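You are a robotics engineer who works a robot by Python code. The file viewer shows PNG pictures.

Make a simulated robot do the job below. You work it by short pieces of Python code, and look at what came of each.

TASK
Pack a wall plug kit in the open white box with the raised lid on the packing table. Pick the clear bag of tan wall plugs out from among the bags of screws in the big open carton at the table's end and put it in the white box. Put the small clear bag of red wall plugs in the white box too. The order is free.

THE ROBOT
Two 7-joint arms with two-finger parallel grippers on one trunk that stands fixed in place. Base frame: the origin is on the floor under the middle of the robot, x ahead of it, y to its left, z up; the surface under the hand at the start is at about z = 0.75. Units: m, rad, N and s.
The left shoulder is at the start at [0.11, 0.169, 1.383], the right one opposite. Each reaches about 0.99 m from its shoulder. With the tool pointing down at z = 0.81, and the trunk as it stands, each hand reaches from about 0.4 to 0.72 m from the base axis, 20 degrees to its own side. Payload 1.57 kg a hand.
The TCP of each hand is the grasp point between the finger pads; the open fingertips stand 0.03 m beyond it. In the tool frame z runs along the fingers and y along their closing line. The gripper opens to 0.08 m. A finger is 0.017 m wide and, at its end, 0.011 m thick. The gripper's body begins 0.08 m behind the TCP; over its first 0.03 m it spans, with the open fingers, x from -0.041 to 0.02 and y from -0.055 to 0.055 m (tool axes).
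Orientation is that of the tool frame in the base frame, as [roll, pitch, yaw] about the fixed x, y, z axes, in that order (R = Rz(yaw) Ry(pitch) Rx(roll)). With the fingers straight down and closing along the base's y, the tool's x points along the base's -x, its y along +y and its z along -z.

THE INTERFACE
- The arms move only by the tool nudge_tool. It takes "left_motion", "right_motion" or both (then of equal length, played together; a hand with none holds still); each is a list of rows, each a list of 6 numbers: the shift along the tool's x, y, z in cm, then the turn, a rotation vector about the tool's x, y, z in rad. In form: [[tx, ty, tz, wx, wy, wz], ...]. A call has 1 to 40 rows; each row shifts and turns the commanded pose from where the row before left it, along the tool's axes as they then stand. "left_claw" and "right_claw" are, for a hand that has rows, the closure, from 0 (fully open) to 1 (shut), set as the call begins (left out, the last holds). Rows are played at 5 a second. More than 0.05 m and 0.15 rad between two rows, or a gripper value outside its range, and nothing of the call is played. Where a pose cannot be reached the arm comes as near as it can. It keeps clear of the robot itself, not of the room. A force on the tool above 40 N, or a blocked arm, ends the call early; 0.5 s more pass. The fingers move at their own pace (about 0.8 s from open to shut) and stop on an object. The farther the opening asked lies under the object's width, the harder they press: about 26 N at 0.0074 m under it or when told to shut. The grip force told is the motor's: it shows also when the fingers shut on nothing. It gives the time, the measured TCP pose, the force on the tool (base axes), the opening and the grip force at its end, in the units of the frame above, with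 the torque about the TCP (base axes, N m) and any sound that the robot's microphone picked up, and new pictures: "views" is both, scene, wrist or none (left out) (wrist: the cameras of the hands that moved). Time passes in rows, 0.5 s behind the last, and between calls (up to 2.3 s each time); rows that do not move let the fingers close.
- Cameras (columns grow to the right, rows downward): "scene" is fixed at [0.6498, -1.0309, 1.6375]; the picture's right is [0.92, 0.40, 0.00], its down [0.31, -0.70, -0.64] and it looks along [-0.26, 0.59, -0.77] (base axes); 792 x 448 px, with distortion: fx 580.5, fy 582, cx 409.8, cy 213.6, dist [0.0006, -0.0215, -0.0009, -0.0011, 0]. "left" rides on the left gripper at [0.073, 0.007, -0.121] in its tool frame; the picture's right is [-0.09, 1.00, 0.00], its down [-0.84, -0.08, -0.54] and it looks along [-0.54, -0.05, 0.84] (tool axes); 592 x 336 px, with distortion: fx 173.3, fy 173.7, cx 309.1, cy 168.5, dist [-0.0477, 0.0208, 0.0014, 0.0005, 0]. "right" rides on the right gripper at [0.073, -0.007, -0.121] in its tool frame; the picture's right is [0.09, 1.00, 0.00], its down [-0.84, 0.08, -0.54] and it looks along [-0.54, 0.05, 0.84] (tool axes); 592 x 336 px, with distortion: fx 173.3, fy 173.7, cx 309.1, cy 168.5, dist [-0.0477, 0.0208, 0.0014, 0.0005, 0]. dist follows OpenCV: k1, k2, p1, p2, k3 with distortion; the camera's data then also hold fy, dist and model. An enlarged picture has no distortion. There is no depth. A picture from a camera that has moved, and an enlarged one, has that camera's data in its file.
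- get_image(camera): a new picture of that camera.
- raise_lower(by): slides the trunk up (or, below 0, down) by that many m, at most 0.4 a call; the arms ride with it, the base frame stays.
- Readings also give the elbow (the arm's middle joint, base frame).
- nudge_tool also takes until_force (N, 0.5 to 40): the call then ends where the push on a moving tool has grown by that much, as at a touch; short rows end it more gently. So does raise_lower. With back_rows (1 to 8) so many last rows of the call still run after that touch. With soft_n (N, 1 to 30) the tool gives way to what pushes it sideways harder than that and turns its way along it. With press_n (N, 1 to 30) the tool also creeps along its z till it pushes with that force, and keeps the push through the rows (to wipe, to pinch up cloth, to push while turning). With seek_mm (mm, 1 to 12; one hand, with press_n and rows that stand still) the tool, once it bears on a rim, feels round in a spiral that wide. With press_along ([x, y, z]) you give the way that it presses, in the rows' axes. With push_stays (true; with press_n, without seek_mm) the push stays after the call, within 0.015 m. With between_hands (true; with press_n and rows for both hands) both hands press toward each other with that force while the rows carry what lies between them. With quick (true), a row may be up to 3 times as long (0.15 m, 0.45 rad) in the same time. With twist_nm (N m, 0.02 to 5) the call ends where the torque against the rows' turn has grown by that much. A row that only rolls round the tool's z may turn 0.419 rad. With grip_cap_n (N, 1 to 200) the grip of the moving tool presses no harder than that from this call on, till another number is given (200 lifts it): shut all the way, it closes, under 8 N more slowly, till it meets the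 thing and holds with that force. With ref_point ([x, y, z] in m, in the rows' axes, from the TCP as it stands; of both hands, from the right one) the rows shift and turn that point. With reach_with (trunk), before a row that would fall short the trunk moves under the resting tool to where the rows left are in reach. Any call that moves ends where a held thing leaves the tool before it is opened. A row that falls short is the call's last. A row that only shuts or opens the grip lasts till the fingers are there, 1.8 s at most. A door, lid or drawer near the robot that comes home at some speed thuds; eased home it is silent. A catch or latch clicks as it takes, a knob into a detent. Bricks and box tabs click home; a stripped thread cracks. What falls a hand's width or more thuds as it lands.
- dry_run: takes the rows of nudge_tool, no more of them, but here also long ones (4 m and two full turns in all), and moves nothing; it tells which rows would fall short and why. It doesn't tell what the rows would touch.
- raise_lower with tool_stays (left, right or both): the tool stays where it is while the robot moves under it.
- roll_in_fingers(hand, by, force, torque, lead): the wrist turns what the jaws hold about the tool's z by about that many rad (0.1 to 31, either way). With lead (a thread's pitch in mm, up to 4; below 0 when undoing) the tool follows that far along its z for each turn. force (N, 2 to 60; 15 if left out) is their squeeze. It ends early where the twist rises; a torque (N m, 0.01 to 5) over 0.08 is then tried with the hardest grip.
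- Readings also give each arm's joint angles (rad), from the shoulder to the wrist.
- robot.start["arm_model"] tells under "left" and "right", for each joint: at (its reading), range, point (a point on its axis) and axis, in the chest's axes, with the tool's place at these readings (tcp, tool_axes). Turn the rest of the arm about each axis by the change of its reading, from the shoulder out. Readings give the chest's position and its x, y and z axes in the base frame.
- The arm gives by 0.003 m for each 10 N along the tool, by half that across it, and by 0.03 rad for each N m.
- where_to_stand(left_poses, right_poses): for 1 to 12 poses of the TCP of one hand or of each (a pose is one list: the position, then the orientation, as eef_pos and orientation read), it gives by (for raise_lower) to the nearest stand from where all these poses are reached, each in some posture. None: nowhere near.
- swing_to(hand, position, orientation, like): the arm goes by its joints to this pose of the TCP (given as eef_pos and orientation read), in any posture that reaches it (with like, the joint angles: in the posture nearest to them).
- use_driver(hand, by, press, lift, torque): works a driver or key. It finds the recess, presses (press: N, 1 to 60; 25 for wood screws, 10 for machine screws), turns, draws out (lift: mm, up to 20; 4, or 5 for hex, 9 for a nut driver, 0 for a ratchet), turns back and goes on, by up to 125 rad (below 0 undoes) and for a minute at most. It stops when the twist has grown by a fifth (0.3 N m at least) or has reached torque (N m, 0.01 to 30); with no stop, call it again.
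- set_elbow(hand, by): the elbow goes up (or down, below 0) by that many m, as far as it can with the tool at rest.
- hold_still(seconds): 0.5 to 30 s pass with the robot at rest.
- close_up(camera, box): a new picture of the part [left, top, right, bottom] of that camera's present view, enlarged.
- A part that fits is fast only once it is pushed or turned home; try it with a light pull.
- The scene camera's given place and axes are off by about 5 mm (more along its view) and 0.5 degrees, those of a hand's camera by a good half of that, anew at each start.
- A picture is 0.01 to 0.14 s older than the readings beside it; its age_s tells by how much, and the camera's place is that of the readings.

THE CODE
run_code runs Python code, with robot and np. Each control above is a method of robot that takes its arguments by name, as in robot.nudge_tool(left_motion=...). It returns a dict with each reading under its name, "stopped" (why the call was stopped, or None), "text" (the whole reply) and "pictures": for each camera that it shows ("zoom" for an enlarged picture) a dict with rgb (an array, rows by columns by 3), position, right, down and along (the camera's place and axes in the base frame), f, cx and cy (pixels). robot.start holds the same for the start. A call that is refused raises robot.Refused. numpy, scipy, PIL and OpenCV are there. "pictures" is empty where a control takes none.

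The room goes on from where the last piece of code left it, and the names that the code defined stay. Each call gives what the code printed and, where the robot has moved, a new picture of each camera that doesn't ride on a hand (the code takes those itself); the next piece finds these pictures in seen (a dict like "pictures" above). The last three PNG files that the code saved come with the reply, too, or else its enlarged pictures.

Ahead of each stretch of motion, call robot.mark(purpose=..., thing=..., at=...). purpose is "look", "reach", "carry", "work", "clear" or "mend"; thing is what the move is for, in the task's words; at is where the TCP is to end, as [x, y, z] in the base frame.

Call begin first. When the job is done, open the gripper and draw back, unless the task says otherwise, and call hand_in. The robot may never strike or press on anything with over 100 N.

Request:
begin()

```text
The code runs in /workdir/runs/start0.
t: 0.0
left_eef_pos: [0.6638, -0.0038, 1.1391]
left_orientation: [3.141, -0.002, -3.141]
left_wrist_force: [0.2, 0.6, 0.8]
left_moment: [-0.03, -0.01, 0.01]
left_width: 0.0801
left_finger_force: 0.0
left_joint angles: [0.225, 0.642, -0.33, 0.059, 0.248, -0.693, 0.525]
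left_elbow: [0.4926, 0.0941, 1.3587]
right_eef_pos: [0.4001, -0.622, 1.0537]
right_orientation: [3.141, -0.002, -3.141]
right_wrist_force: [-0.4, -0.4, 0.2]
right_moment: [0.01, 0.02, -0.03]
right_width: 0.0801
right_finger_force: 0.1
right_joint angles: [0.093, 0.545, 0.6, 0.119, -0.068, -0.688, -1.325]
right_elbow: [0.3483, -0.4382, 1.2737]
trunk travel left (down, up): [-0.697, 0.193]
chest position: [0.0046, -0.002, 1.2977]
chest axes: [[1.0, -0.0002, -0.0031], [0.0002, 1.0, 0.0012], [0.0031, -0.0012, 1.0]]
at 0 s; pictures: scene
```

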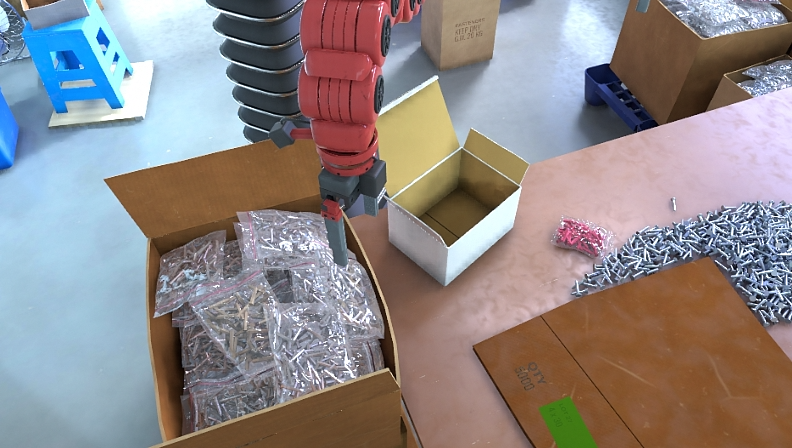

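```python
from PIL import Image
import cv2
print({k:v for k,v in robot.start.items() if k not in('pictures','text')})
def sv(p,name,s=1):
    im=Image.fromarray(p['rgb'])
    if s!=1: im=im.resize((int(im.width*s),int(im.height*s)),Image.LANCZOS)
    im.save(name)
S0=robot.start['pictures']['scene']
print({k:v for k,v in S0.items() if k!='rgb'})
z=robot.close_up(camera='scene',box=[140,190,410,448]);Z0=z['pictures']['zoom'];sv(Z0,'z0.png')
print({k:v for k,v in Z0.items() if k!='rgb'}, Z0['rgb'].shape)
R0=robot.get_image(camera='right')['pictures']['right'];sv(R0,'r0.png',2)
L0=robot.get_image(camera='left')['pictures']['left'];sv(L0,'l0.png',2)
print({k:v for k,v in R0.items() if k!='rgb'})
print({k:v for k,v in L0.items() if k!='rgb'})
```

```text
{'stopped': None, 't': 0.0, 'left_eef_pos': [0.6638, -0.0038, 1.1391], 'left_orientation': [3.141, -0.002, -3.141], 'left_wrist_force': [0.2, 0.6, 0.8], 'left_moment': [-0.03, -0.01, 0.01], 'left_width': 0.0801, 'left_finger_force': 0.0, 'left_joint angles': [0.225, 0.642, -0.33, 0.059, 0.248, -0.693, 0.525], 'left_elbow': [0.4926, 0.0941, 1.3587], 'right_eef_pos': [0.4001, -0.622, 1.0537], 'right_orientation': [3.141, -0.002, -3.141], 'right_wrist_force': [-0.4, -0.4, 0.2], 'right_moment': [0.01, 0.02, -0.03], 'right_width': 0.0801, 'right_finger_force': 0.1, 'right_joint angles': [0.093, 0.545, 0.6, 0.119, -0.068, -0.688, -1.325], 'right_elbow': [0.3483, -0.4382, 1.2737], 'trunk travel left (down, up)': [-0.697, 0.193], 'chest position': [0.0046, -0.002, 1.2977], 'chest axes': [[1.0, -0.0002, -0.0031], [0.0002, 1.0, 0.0012], [0.0031, -0.0012, 1.0]], 'arm_model': {'left': {'at': [0.22532, 0.64263, -0.33004, 0.05847, 0.24766, -0.6922, 0.52534], 'range': [[-2.46091, 2.46091], [-0.41888, 0.64577], [-0.62832, 0.62832], [-0.29671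, 0.64577], [-2.86234, 2.86234], [-0.68068, 0.68068], [-3.00197, 3.00197]], 'point': [[0.1057, 0.1711, 0.0857], [0.1937, 0.191, -0.0614], [0.3001, 0.1963, -0.0219], [0.4894, 0.0958, 0.061], [0.5329, 0.0706, 0.0891], [0.655, -0.0003, 0.0613], [0.6553, -0.0004, 0.0013]], 'axis': [[-0.0031, 0.0012, 1.0], [0.67, -2.9242, 0.0057], [-0.6876, -0.1539, 1.8718], [-1.5315, -3.5942, -0.8581], [-0.7543, 0.4381, -0.489], [-1.5057, -2.5948, -0.0023], [-0.0049, 0.002, 1.0]], 'slides': [False, False, False, False, False, False, False], 'tcp': [0.6561, -0.0007, -0.1537], 'tool_axes': [[-1.0, 0.0004, -0.0049], [0.0005, 1.0, -0.002], [0.0049, -0.002, -1.0]]}, 'right': {'at': [0.0918, 0.54542, 0.60092, 0.11798, -0.0672, -0.68836, -1.3247], 'range': [[-2.46091, 2.46091], [-0.41888, 0.64577], [-0.62832, 0.62832], [-0.29671, 0.64577], [-2.86234, 2.86234], [-0.68068, 0.68068], [-3.00197, 3.00197]], 'point': [[0.1057, -0.1676, 0.0861], [0.1868, -0.1753, -0.0745], [0.2882, -0.2173, -0.0672], [0.3468, -0.4331, -0.0214], [0.359, -0.4823, 0.0061], [0.3935, -0.6192, -0.0232], [0.3938, -0.6193, -0.0832]], 'axis': [[0.0031, -0.0012, -1.0], [-0.2752, -2.9874, 0.0029], [0.1362, -0.0145, -1.9953], [-3.8386, -1.0959, -0.2541], [0.212, -0.8532, 0.4766], [-2.9097, -0.7305, -0.0133], [0.005, -0.0015, -1.0]], 'slides': [False, False, False, False, False, False, False], 'tcp': [0.3946, -0.6195, -0.2382], 'tool_axes': [[-1.0, 0.0001, -0.005], [0.0001, 1.0, -0.0015], [0.005, -0.0015, -1.0]]}}}
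{'position': array([ 0.6498, -1.0309,  1.6375]), 'right': array([0.9161, 0.4009, 0.    ]), 'down': array([ 0.3071, -0.7017, -0.6428]), 'along': array([-0.2577,  0.5889, -0.766 ]), 'f': 580.5, 'cx': 409.8, 'cy': 213.6, 'fy': 582.0, 'dist': array([ 0.0006, -0.0215, -0.0009, -0.0011,  0.    ]), 'model': 'radial', 'age_s': 0.083}
{'position': array([ 0.6498, -1.0309,  1.6375]), 'right': array([0.9161, 0.4009, 0.    ]), 'down': array([ 0.3071, -0.7017, -0.6428]), 'along': array([-0.2577,  0.5889, -0.766 ]), 'f': 1005.6, 'cx': 629.7, 'cy': 40.6, 'age_s': 0.083} (447, 792, 3)
{'position': array([ 0.3271, -0.6285,  1.1758]), 'right': array([-9.160e-02,  9.958e-01,  3.000e-04]), 'down': array([0.8372, 0.0768, 0.5416]), 'along': array([ 0.5393,  0.0497, -0.8407]), 'f': 173.3, 'cx': 309.1, 'cy': 168.5, 'fy': 173.7, 'dist': array([-0.0477,  0.0208,  0.0014,  0.0005,  0.    ]), 'model': 'radial', 'age_s': 0.044}
{'position': array([0.5909, 0.0027, 1.2607]), 'right': array([9.140e-02, 9.958e-01, 4.000e-04]), 'down': array([ 0.8382, -0.0771,  0.5398]), 'along': array([ 0.5375, -0.0489, -0.8418]), 'f': 173.3, 'cx': 309.1, 'cy': 168.5, 'fy': 173.7, 'dist': array([-0.0477,  0.0208,  0.0014,  0.0005,  0.    ]), 'model': 'radial', 'age_s': 0.049}
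at 0 s; pictures: z0.png, r0.png, l0.png
```

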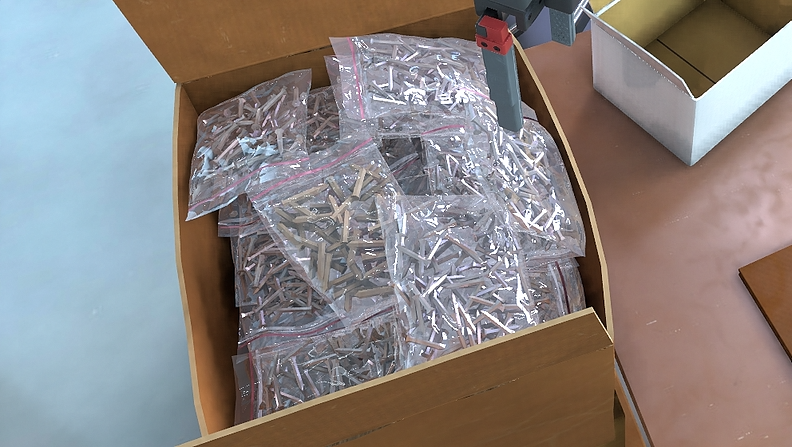

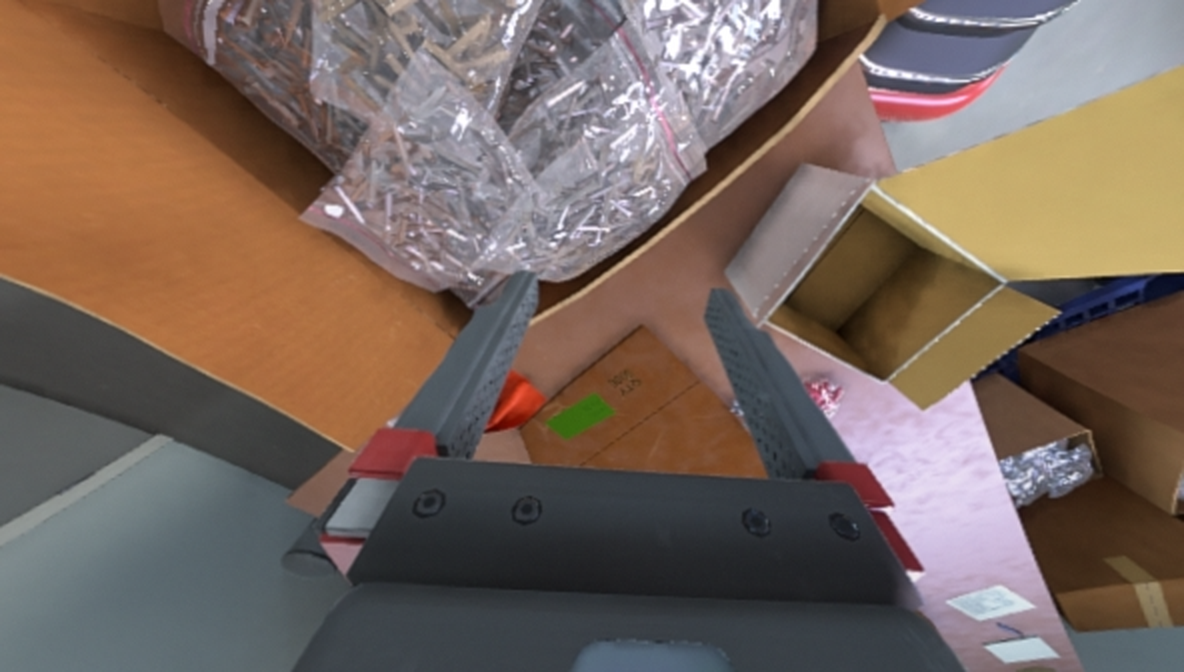

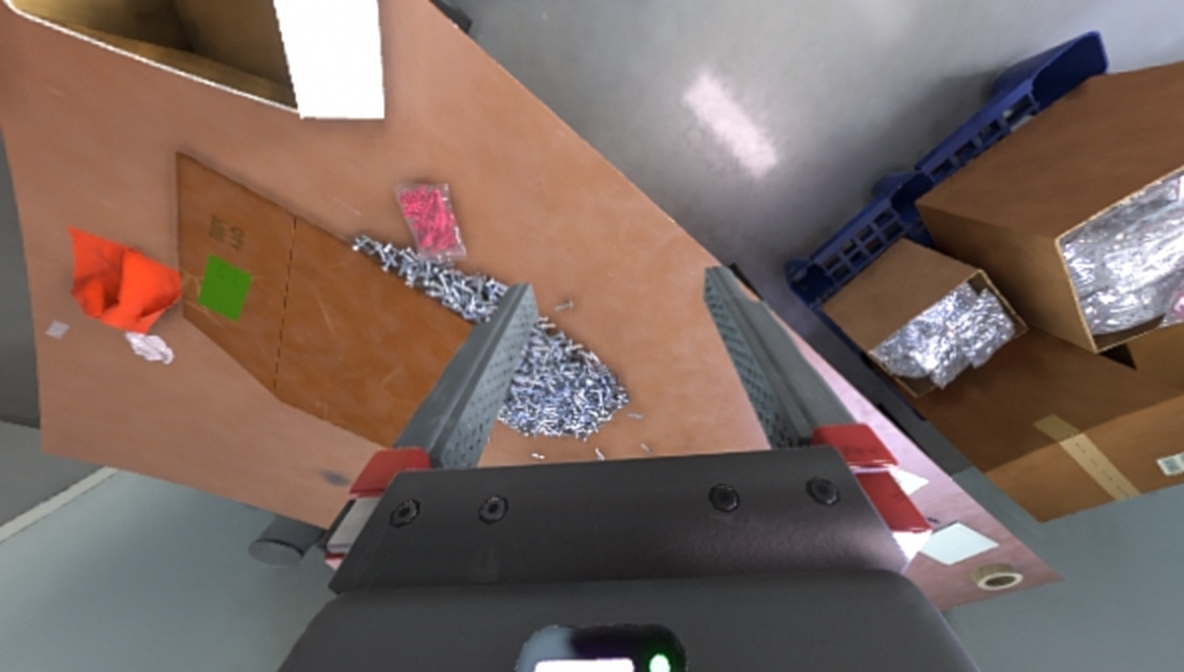

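```python
Z1=robot.close_up(camera='scene',box=[170,250,350,390])['pictures']['zoom'];sv(Z1,'z1.png',1.6)
Z2=robot.close_up(camera='right',box=[120,0,340,130])['pictures']['zoom'];sv(Z2,'z2.png',2)
Z3=robot.close_up(camera='scene',box=[360,60,640,300])['pictures']['zoom'];sv(Z3,'z3.png',1.6)
for Z in (Z1,Z2,Z3): print({k:v for k,v in Z.items() if k!='rgb'}, Z['rgb'].shape)
```

```text
{'position': array([ 0.6498, -1.0309,  1.6375]), 'right': array([0.9161, 0.4009, 0.    ]), 'down': array([ 0.3071, -0.7017, -0.6428]), 'along': array([-0.2577,  0.5889, -0.766 ]), 'f': 1855.5, 'cx': 874.8, 'cy': -116.2, 'age_s': 0.083} (447, 792, 3)
{'position': array([ 0.3271, -0.6285,  1.1758]), 'right': array([-9.160e-02,  9.958e-01,  3.000e-04]), 'down': array([0.8372, 0.0768, 0.5416]), 'along': array([ 0.5393,  0.0497, -0.8407]), 'f': 429.2, 'cx': 497.7, 'cy': 430.1, 'age_s': 0.044} (335, 592, 3)
{'position': array([ 0.6498, -1.0309,  1.6375]), 'right': array([0.9161, 0.4009, 0.    ]), 'down': array([ 0.3071, -0.7017, -0.6428]), 'along': array([-0.2577,  0.5889, -0.766 ]), 'f': 1082.8, 'cx': 227.2, 'cy': 285.8, 'age_s': 0.083} (447, 792, 3)
at 0 s; pictures: z1.png, z2.png, z3.png
```

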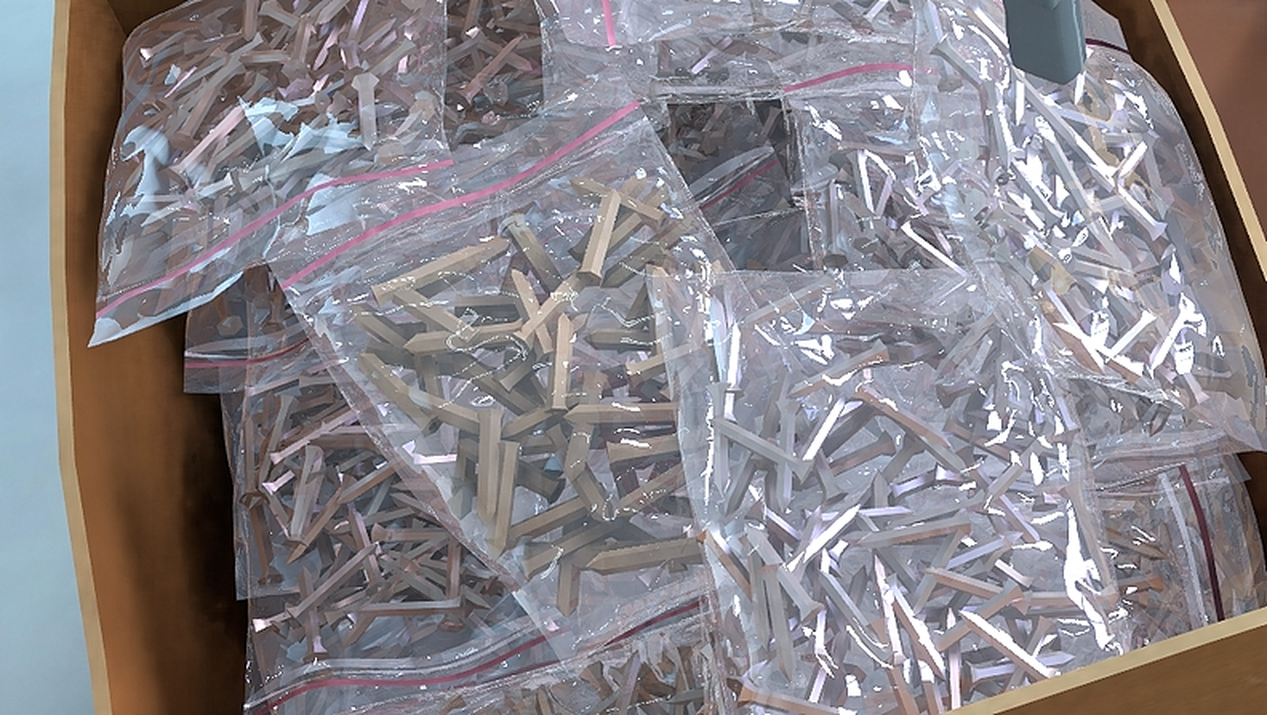

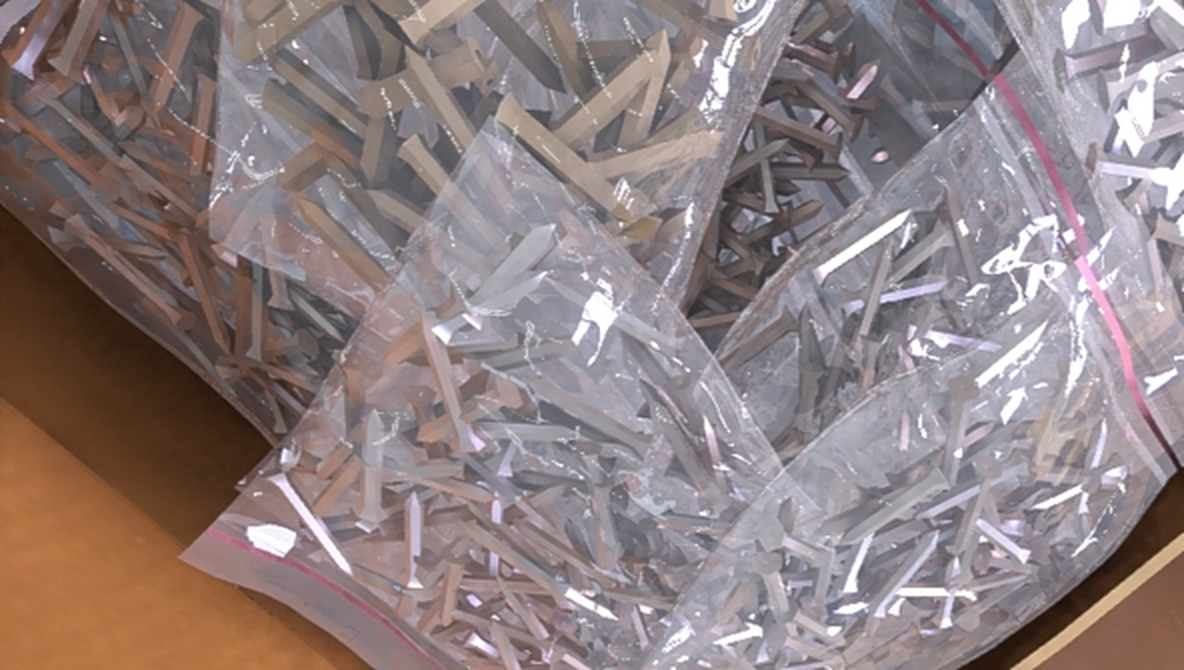

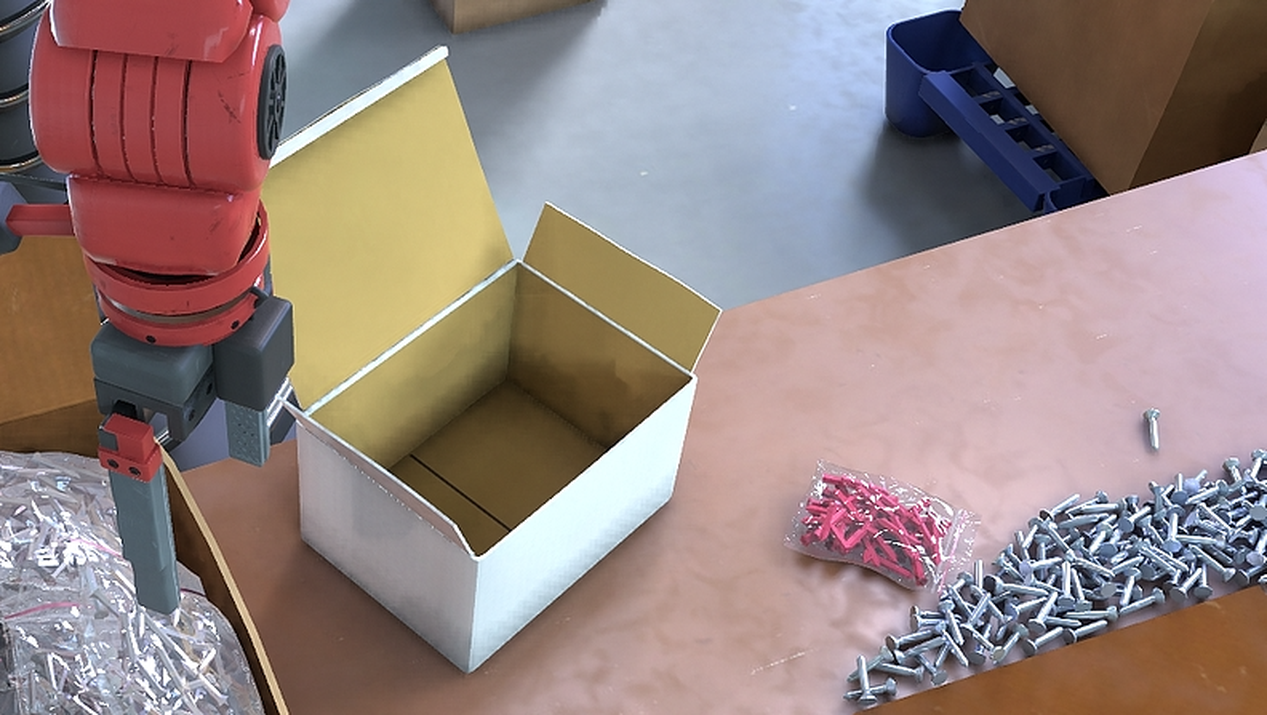

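```python
from scipy.spatial.transform import Rotation as Rot
def ray(P,u,v,s=1):
    u=(u+0.5)/s-0.5; v=(v+0.5)/s-0.5
    if 'dist' in P:
        K=np.array([[P['f'],0,P['cx']],[0,P['fy'],P['cy']],[0,0,1.]])
        x,y=cv2.undistortPointsIter(np.array([[[u,v]]],float),K,np.array(P['dist']),None,None,(3,100,1e-9))[0,0]
    else:
        x=(u-P['cx'])/P['f'];y=(v-P['cy'])/P.get('fy',P['f'])
    d=x*np.array(P['right'])+y*np.array(P['down'])+np.array(P['along'])
    return np.array(P['position']),d/np.linalg.norm(d)
def onz(r,z):
    o,d=r;return o+d*(z-o[2])/d[2]
def tri(*rs):
    A=np.zeros((3,3));b=np.zeros(3)
    for o,d in rs:
        M=np.eye(3)-np.outer(d,d);A+=M;b+=M@o
    p=np.linalg.solve(A,b)
    return p.round(4),[round(float(np.linalg.norm(np.cross(p-o,d))),4) for o,d in rs]
def proj(P,X,s=1):
    X=np.atleast_2d(X)-np.array(P['position'])
    c=np.stack([X@P['right'],X@P['down'],X@P['along']],1)
    K=np.array([[P['f'],0,P['cx']],[0,P.get('fy',P['f']),P['cy']],[0,0,1.]])
    uv=cv2.projectPoints(c,np.zeros(3),np.zeros(3),K,np.array(P.get('dist',np.zeros(5))))[0][:,0]
    return (uv+.5)*s-.5
np.set_printoptions(precision=4,suppress=True)
print('screw corner',tri(ray(Z1,649,267,1.6),ray(Z2,497,118,2)))
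print('tan BL',tri(ray(Z1,560,662,1.6),ray(Z2,211,238,2)))
print('box near top',tri(ray(Z3,475,558,1.6),ray(R0,760,324,2),ray(L0,6,4,2)))
print('box right top',tri(ray(Z3,695,375,1.6),ray(R0,887,381,2),ray(L0,299,112,2)))
print('box far top',tri(ray(Z3,518,260,1.6),ray(R0,1004,282,2)))
print('box left top',tri(ray(Z3,306,413,1.6),ray(R0,873,183,2)))
print('flap',tri(ray(Z3,721,311,1.6),ray(R0,923,409,2),ray(L0,384,118,2)))
print('flap2',tri(ray(Z3,547,203,1.6),ray(R0,1060,314,2)))
print('red',tri(ray(Z3,880,525,1.6),ray(L0,430,220,2)))
for n,uv in dict(near=(470,672),right=(672,499),left=(302,538)).items(): print(n,onz(ray(Z3,*uv,1.6),0.75))
Z4=robot.close_up(camera='left',box=[170,70,290,160])['pictures']['zoom'];sv(Z4,'z4.png',2)
Z5=robot.close_up(camera='scene',box=[530,185,690,275])['pictures']['zoom'];sv(Z5,'z5.png',1.6)
Z6=robot.close_up(camera='right',box=[340,20,592,230])['pictures']['zoom'];sv(Z6,'z6.png',2)
```

```text
screw corner (array([ 0.3028, -0.7299,  0.9555]), [0.0023, 0.0023])
tan BL (array([ 0.3277, -0.8216,  0.9183]), [0.003, 0.003])
box near top (array([ 0.4834, -0.4752,  0.8718]), [0.0099, 0.0093, 0.0034])
box right top (array([ 0.5513, -0.301 ,  0.8733]), [0.0038, 0.003, 0.0037])
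box far top (array([ 0.4197, -0.2635,  0.8847]), [0.0012, 0.0012])
box left top (array([ 0.3501, -0.4258,  0.8799]), [0.0041, 0.0041])
flap (array([ 0.5657, -0.2359,  0.8727]), [0.0195, 0.0198, 0.0116])
flap2 (array([ 0.4302, -0.249 ,  0.9246]), [0.0016, 0.0016])
red (array([ 0.6833, -0.2762,  0.7618]), [0.0034, 0.0034])
near [ 0.4781 -0.4782  0.75  ]
right [ 0.5505 -0.3001  0.75  ]
left [ 0.3419 -0.4264  0.75  ]
at 0 s; pictures: z4.png, z5.png, z6.png
```

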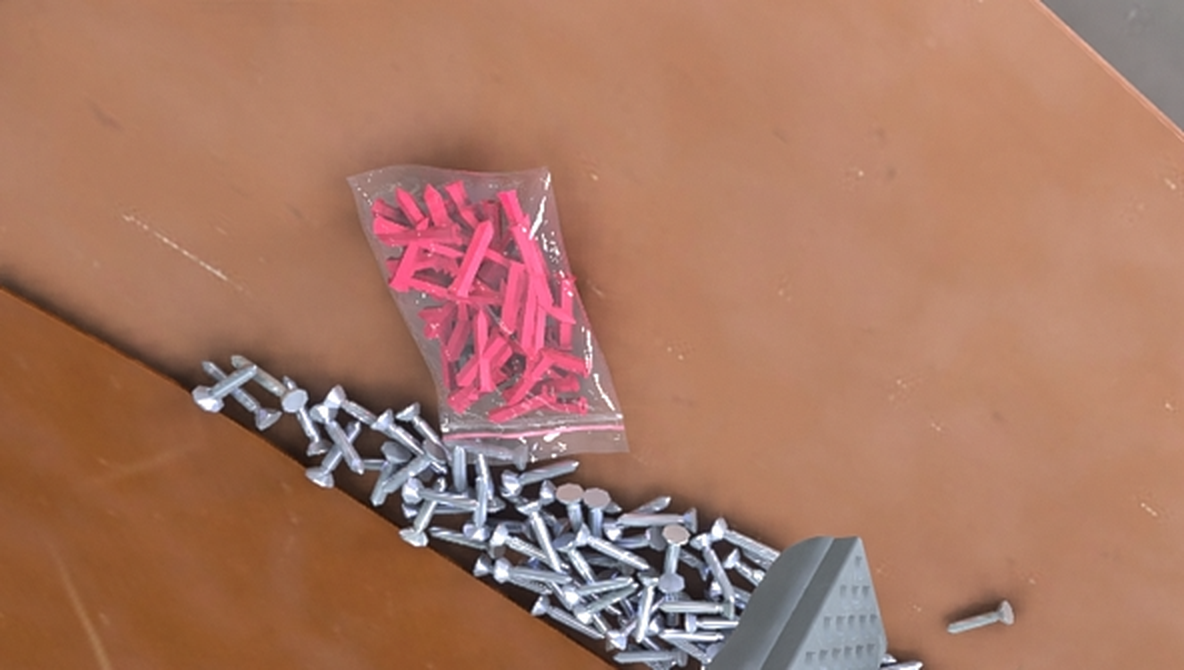

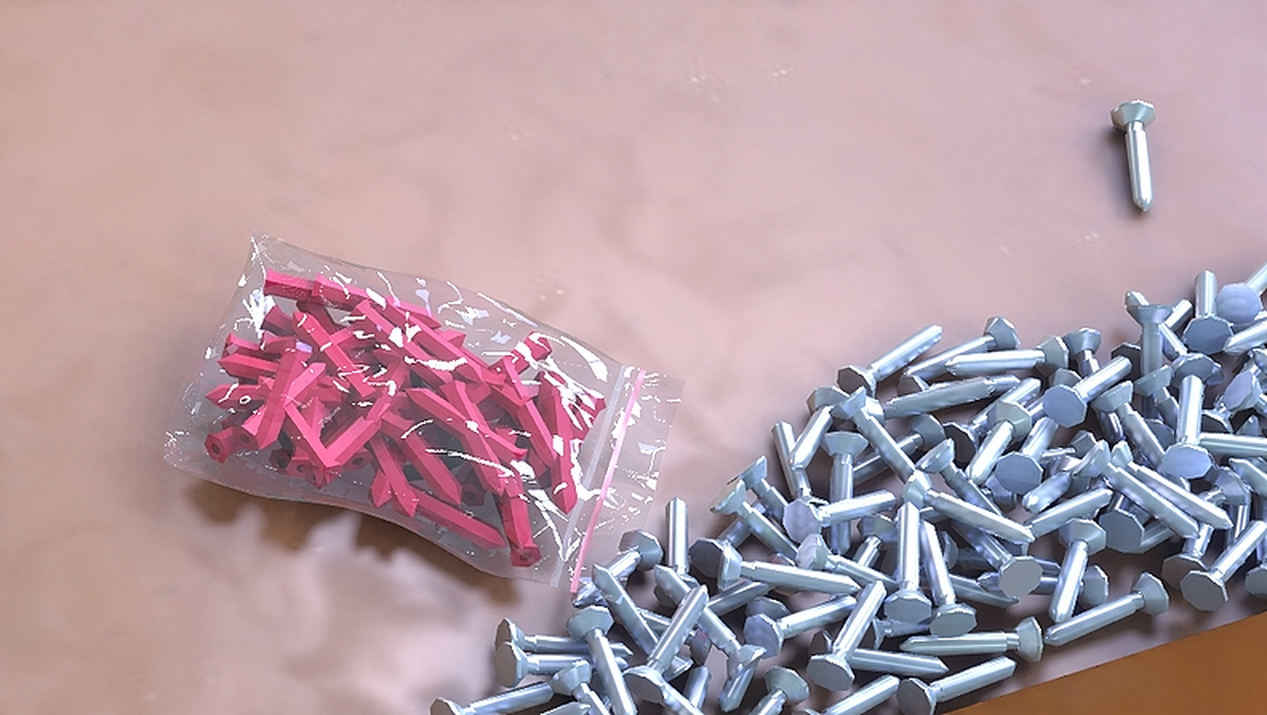

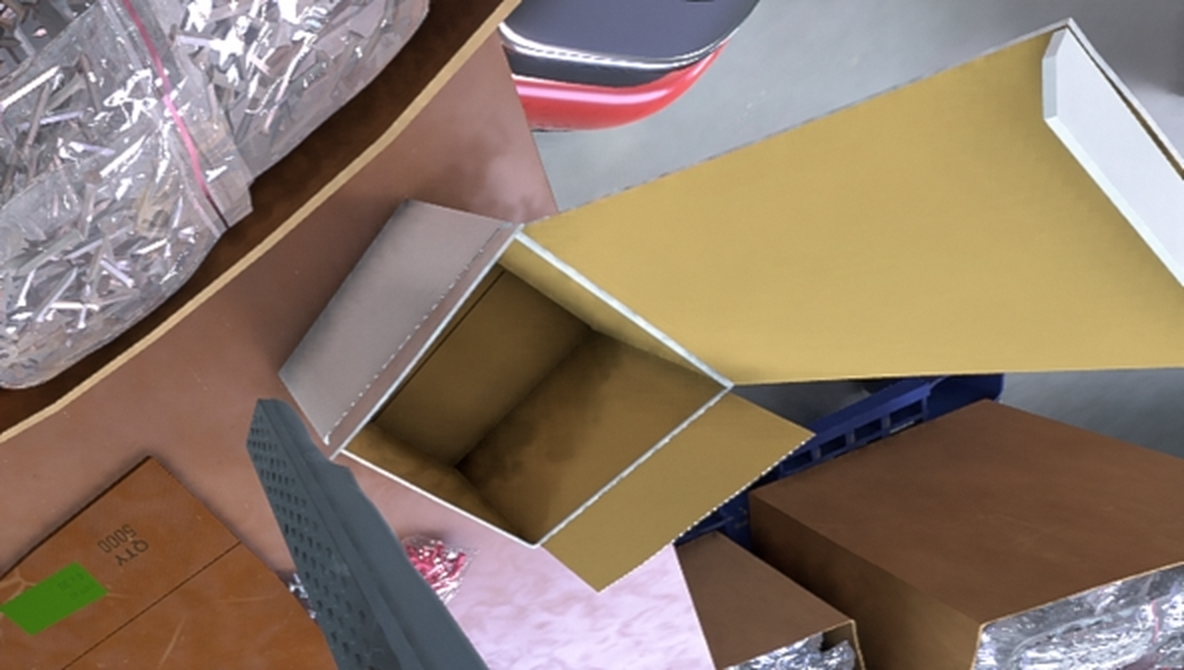

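```python
for n,a,b in [('A',(253,232),(549,168)),('B',(163,462),(347,178)),('C',(683,380),(629,451)),('zipC',(642,370),(624,427)),('zipD',(574,590),(443,436)),('head',(1133,117),(1004,613)),('tip',(1142,210),(948,629)),('spot',(549,293),(592,172))]:
    print(n,tri(ray(Z5,*a,1.6),ray(Z4,*b,2)))
print('scr',tri(ray(Z3,752,672,1.6),ray(Z4,123,216,2)))
print('board corner',tri(ray(S0,473,346),ray(Z6,150,457,2),ray(L0,177,152,2)))
for n,a,b in [('near top',(475,558),(338,453)),('right top',(695,375),(536,546)),('far top',(518,260),(732,386)),('left top',(306,413),(519,231)),('flapR1',(721,311),(598,592)),('flapR2',(547,203),(814,436)),('near bot',(470,672),(279,376)),('left bot',(302,538),(408,200)),('flapL1',(457,525),(327,443)),('flapL2',(284,402),(503,225))]:
    print(n,tri(ray(Z3,*a,1.6),ray(Z6,*b,2)))
for z in (0.98,1.0,1.02,1.04): print(z,onz(ray(Z3,445,46,1.6),z),onz(ray(Z6,1070,20,2),z))
# tan bag
for n,uv in dict(TL=(268,262),TR=(620,75),BL=(560,662),R=(735,270),mid=(560,400)).items(): print(n,onz(ray(Z1,*uv,1.6),0.92),onz(ray(Z1,*uv,1.6),0.95))
def ortho(P,z,x0,x1,y0,y1,res=0.0005):
    xs=np.arange(x1,x0,-res);ys=np.arange(y1,y0,-res)
    X,Y=np.meshgrid(xs,ys,indexing='ij')
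    uv=proj(P,np.stack([X.ravel(),Y.ravel(),np.full(X.size,z)],1)).reshape(*X.shape,2).astype(np.float32)
    im=cv2.remap(P['rgb'],uv[...,0],uv[...,1],cv2.INTER_CUBIC)
    for x in np.arange(np.ceil(x0*20)/20,x1,0.05):
        r=int((x1-x)/res);cv2.line(im,(0,r),(12,r),(255,255,0),1);cv2.putText(im,'%.2f'%x,(14,r+4),0,.4,(255,255,0),1)
    for y in np.arange(np.ceil(y0*20)/20,y1,0.05):
        c=int((y1-y)/res);cv2.line(im,(c,0),(c,12),(255,255,0),1);cv2.putText(im,'%.2f'%y,(c-20,24),0,.4,(255,255,0),1)
    return im
Z7=robot.close_up(camera='right',box=[140,0,280,80])['pictures']['zoom'];sv(Z7,'z7.png',2)
Z8=robot.close_up(camera='scene',box=[185,265,315,375])['pictures']['zoom'];sv(Z8,'z8.png',2)
Image.fromarray(np.hstack([ortho(Z1,0.945,0.15,0.42,-0.88,-0.62,.0004),ortho(Z7,0.945,0.15,0.42,-0.88,-0.62,.0004)])).save('o.png')
```

```text
A (array([ 0.6368, -0.2358,  0.7595]), [0.0064, 0.0064])
B (array([ 0.6341, -0.3133,  0.7568]), [0.0059, 0.0059])
C (array([ 0.7442, -0.2406,  0.7618]), [0.0066, 0.0066])
zipC (array([ 0.7346, -0.2401,  0.7601]), [0.0066, 0.0066])
zipD (array([ 0.7319, -0.3146,  0.7619]), [0.0057, 0.0057])
head (array([ 0.8349, -0.1   ,  0.7556]), [0.0073, 0.0073])
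tip (array([ 0.8422, -0.1277,  0.752 ]), [0.0076, 0.0076])
spot (array([ 0.6748, -0.2234,  0.7522]), [0.0279, 0.0279])
scr (array([ 0.6402, -0.4092,  0.7502]), [0.0055, 0.0055])
board corner (array([ 0.5706, -0.5731,  0.7578]), [0.0058, 0.0027, 0.0037])
near top (array([ 0.4807, -0.4822,  0.8847]), [0.009, 0.009])
right top (array([ 0.5491, -0.3073,  0.8795]), [0.0023, 0.0023])
far top (array([ 0.4196, -0.2635,  0.886 ]), [0.0022, 0.0022])
left top (array([ 0.3511, -0.4272,  0.8826]), [0.0046, 0.0046])
flapR1 (array([ 0.5534, -0.2898,  0.919 ]), [0.0022, 0.0022])
flapR2 (array([ 0.4301, -0.2488,  0.9247]), [0.0018, 0.0018])
near bot (array([ 0.4819, -0.4821,  0.7636]), [0.0041, 0.0041])
left bot (array([ 0.3479, -0.4293,  0.7637]), [0.0059, 0.0059])
flapL1 (array([ 0.4679, -0.4915,  0.9054]), [0.0002, 0.0002])
flapL2 (array([ 0.3476, -0.451 ,  0.9104]), [0.0012, 0.0012])
0.98 [ 0.3413 -0.2007  0.98  ] [ 0.2774 -0.3637  0.98  ]
1.0 [ 0.3507 -0.2259  1.    ] [ 0.2825 -0.3908  1.    ]
1.02 [ 0.3601 -0.2512  1.02  ] [ 0.2875 -0.4178  1.02  ]
1.04 [ 0.3695 -0.2765  1.04  ] [ 0.2926 -0.4449  1.04  ]
TL [ 0.1836 -0.7563  0.92  ] [ 0.2031 -0.7678  0.95  ]
TR [ 0.2385 -0.6628  0.92  ] [ 0.2557 -0.6782  0.95  ]
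BL [ 0.3255 -0.823   0.92  ] [ 0.339  -0.8317  0.95  ]
R [ 0.3048 -0.7061  0.92  ] [ 0.3192 -0.7197  0.95  ]
mid [ 0.2831 -0.76    0.92  ] [ 0.2984 -0.7714  0.95  ]
at 0 s; pictures: z7.png, z8.png, o.png
```

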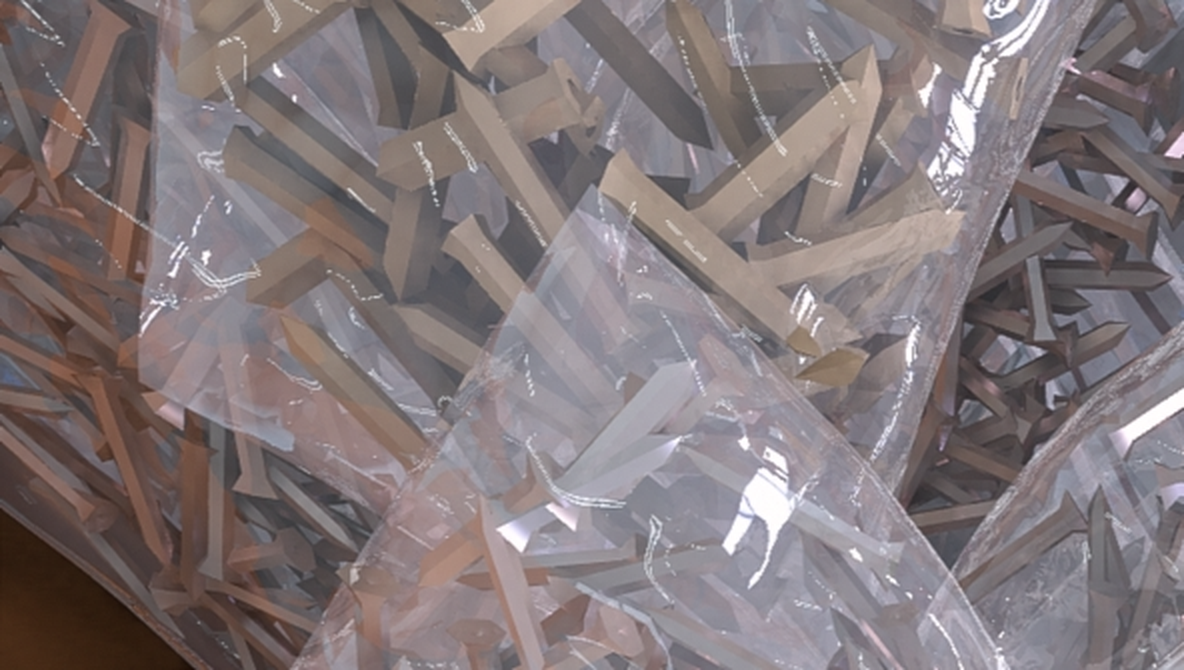

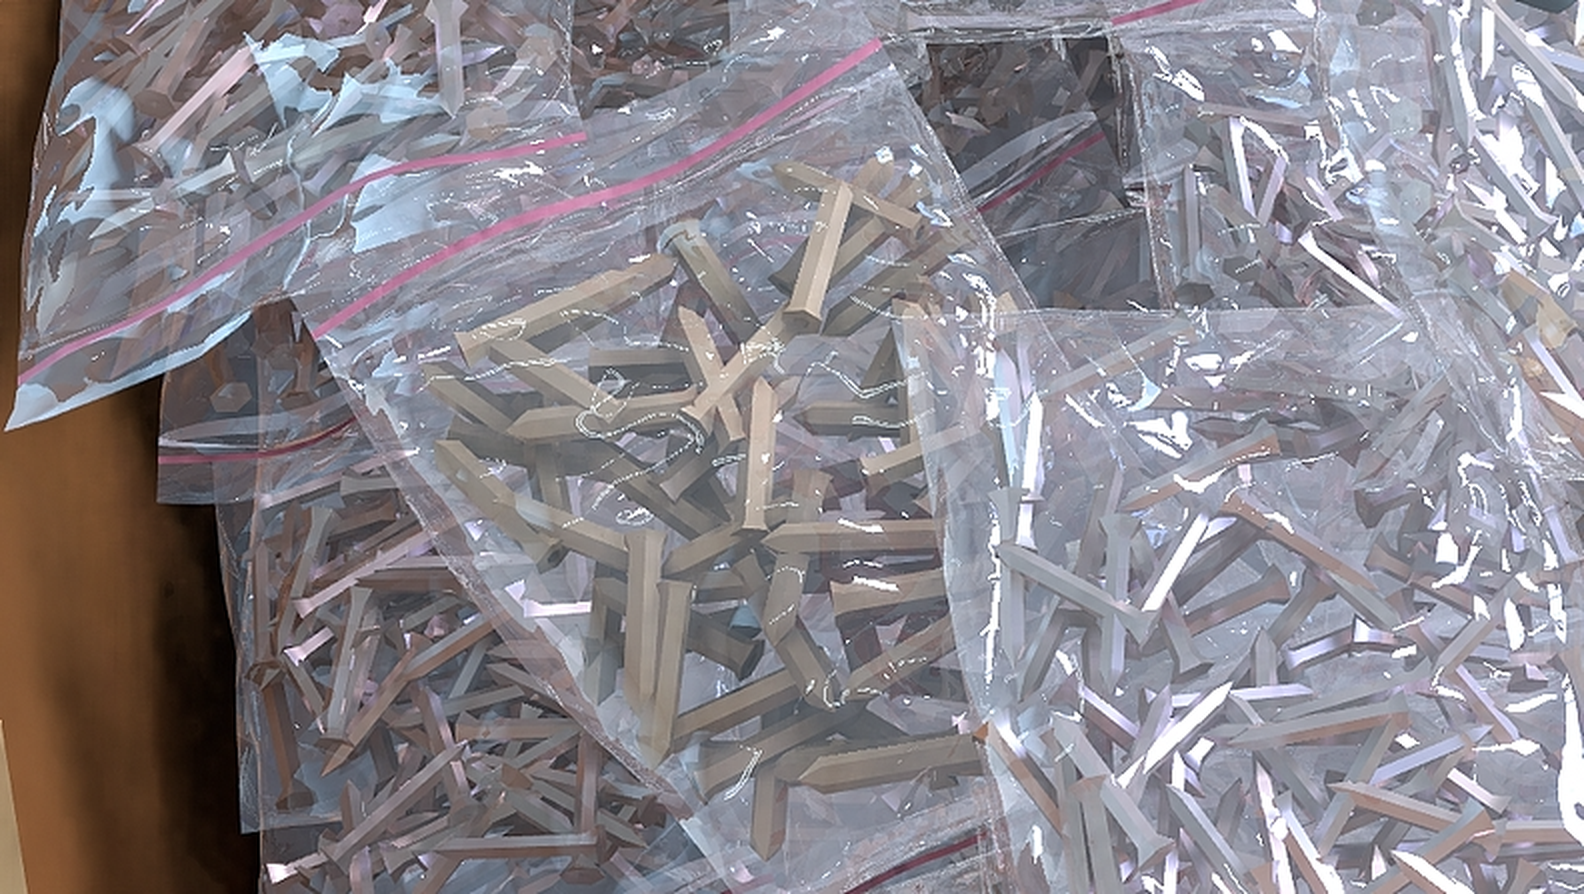

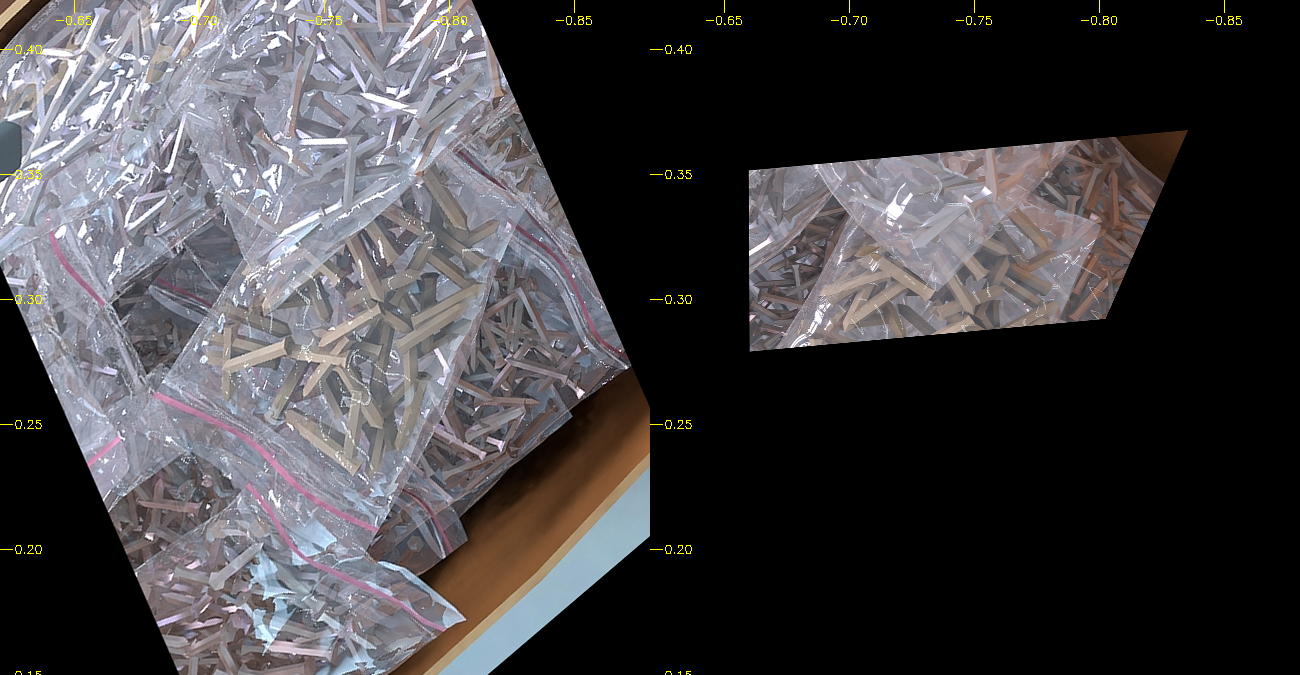

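```python
print('carton corner',tri(ray(S0,341,211),ray(R0,885,18,2)))
for z in (0.93,0.95,0.97,0.99):
    print(z,[onz(ray(S0,*uv),z)[:2] for uv in [(341,211),(372,275),(390,325),(397,372),(149,238),(148,320),(163,440)]])
    print('   ',[onz(ray(R0,*uv,2),z)[:2] for uv in [(885,18),(790,125),(660,235),(535,320)]])
for n,a,b in [('plug tip',(845,183),(872,48)),('plug2 tip',(770,540),(458,78)),('plug3 head',(838,598),(458,232)),('plug4 head',(866,470),(617,165)),('p5 tip',(788,772),(283,318)),('p6',(660,765),(180,88))]:
    print(n,tri(ray(Z8,*a,2),ray(Z7,*b,2)))
def ori(yawdeg): # tool down; yawdeg = turn about base z from start attitude
    return [np.pi,0,np.pi+np.radians(yawdeg)]
def RM(o): return Rot.from_euler('xyz',o)
def rows_to(p0,R0_,wps):
    rows=[];p=np.array(p0,float);R=R0_
    for (q,Q) in wps:
        q=np.array(q,float)
        rows.append(list(R.inv().apply(q-p)*100)+list((R.inv()*Q).as_rotvec()));p=q;R=Q
    return [[float(x) for x in r] for r in rows]
st=robot.start
def cur(h): return np.array(st[h+'_eef_pos']),RM(st[h+'_orientation'])
for yaw2 in (69,-111):
    poses=[[0.27,-0.745,1.03]+ori(-25),[0.27,-0.745,0.93]+ori(-25),[0.27,-0.745,1.10]+ori(-25),[0.46,-0.37,1.08]+ori(yaw2),[0.45,-0.368,0.81]+ori(yaw2)]
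    print(yaw2,robot.where_to_stand(right_poses=poses)['text'])
    print(robot.dry_run(right_motion=rows_to(*cur('right'),[(p[:3],RM(p[3:])) for p in poses]))['text'])
for h in ('left','right'):
    poses=[[0.68,-0.277,0.9]+ori(0),[0.68,-0.277,0.783]+ori(0),[0.66,-0.29,0.98]+ori(0),[0.46,-0.37,0.98]+ori(-21),[0.46,-0.368,0.85]+ori(-21)]
    print(h,robot.where_to_stand(**{h+'_poses':poses})['text'])
    print(robot.dry_run(**{h+'_motion':rows_to(*cur(h),[(p[:3],RM(p[3:])) for p in poses])})['text'])
```

```text
carton corner (array([ 0.2221, -0.391 ,  0.7467]), [0.0042, 0.0042])
0.93 [array([ 0.309 , -0.5261]), array([ 0.408 , -0.6162]), array([ 0.4667, -0.6801]), array([ 0.5038, -0.7385]), array([ 0.0645, -0.6925]), array([ 0.1578, -0.807 ]), array([ 0.2825, -0.9303])]
    [array([ 0.268 , -0.4901]), array([ 0.3204, -0.5233]), array([ 0.3958, -0.5926]), array([ 0.4741, -0.6838])]
0.95 [array([ 0.3186, -0.5403]), array([ 0.4149, -0.6279]), array([ 0.4719, -0.69  ]), array([ 0.5079, -0.7467]), array([ 0.081, -0.702]), array([ 0.1717, -0.8133]), array([ 0.2929, -0.9331])]
    [array([ 0.2728, -0.5014]), array([ 0.3209, -0.5319]), array([ 0.3902, -0.5955]), array([ 0.4621, -0.6793])]
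0.97 [array([ 0.3283, -0.5546]), array([ 0.4217, -0.6396]), array([ 0.477 , -0.6999]), array([ 0.5121, -0.755 ]), array([ 0.0976, -0.7116]), array([ 0.1856, -0.8197]), array([ 0.3033, -0.936 ])]
    [array([ 0.2776, -0.5126]), array([ 0.3215, -0.5404]), array([ 0.3846, -0.5985]), array([ 0.4502, -0.6748])]
0.99 [array([ 0.3379, -0.5689]), array([ 0.4285, -0.6514]), array([ 0.4822, -0.7098]), array([ 0.5162, -0.7633]), array([ 0.1141, -0.7212]), array([ 0.1995, -0.826 ]), array([ 0.3137, -0.9388])]
    [array([ 0.2824, -0.5239]), array([ 0.322, -0.549]), array([ 0.379 , -0.6014]), array([ 0.4382, -0.6703])]
plug tip (array([ 0.2786, -0.7037,  0.9388]), [0.0084, 0.0084])
plug2 tip (array([ 0.2898, -0.7627,  0.9201]), [0.0016, 0.0016])
plug3 head (array([ 0.3065, -0.7672,  0.9203]), [0.0018, 0.0018])
plug4 head (array([ 0.2966, -0.7439,  0.9183]), [0.0019, 0.0019])
p5 tip (array([ 0.3178, -0.7967,  0.9199]), [0.0031, 0.0031])
p6 (array([ 0.2942, -0.8035,  0.9161]), [0.0013, 0.0013])
69 by: None
right hand would fall short: row 4, 5 (row 4: joint 3, 6 at its end (1 is at the shoulder); short by 0.307 m and 1.204 rad; another posture of the arm reaches the last pose; with reach_with the robot looks for a place from which the rows are in reach)
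-111 by: None
right hand would fall short: row 4, 5 (row 4: joint 3, 6 at its end (1 is at the shoulder); short by 0.304 m and 1.1 rad; another posture of the arm reaches the last pose; with reach_with the robot looks for a place from which the rows are in reach)
left by: None
left hand would fall short: row 1, 2, 3, 4, 5 (row 1: the arm can't take that pose from this posture; short by 0.233 m and 0.0 rad; no clear posture reaches the last pose from here; it does with the tool turned by [-0.244, -0.105, 0.0] rad about the base axes; with reach_with the robot looks for a place from which the rows are in reach)
right by: None
right hand would fall short: row 1, 2, 3, 4, 5 (row 1: joint 3, 6 at its end (1 is at the shoulder); short by 0.44 m and 0.0 rad; another posture of the arm reaches the last pose; with reach_with the robot looks for a place from which the rows are in reach)
at 0 s; pictures: scene
```

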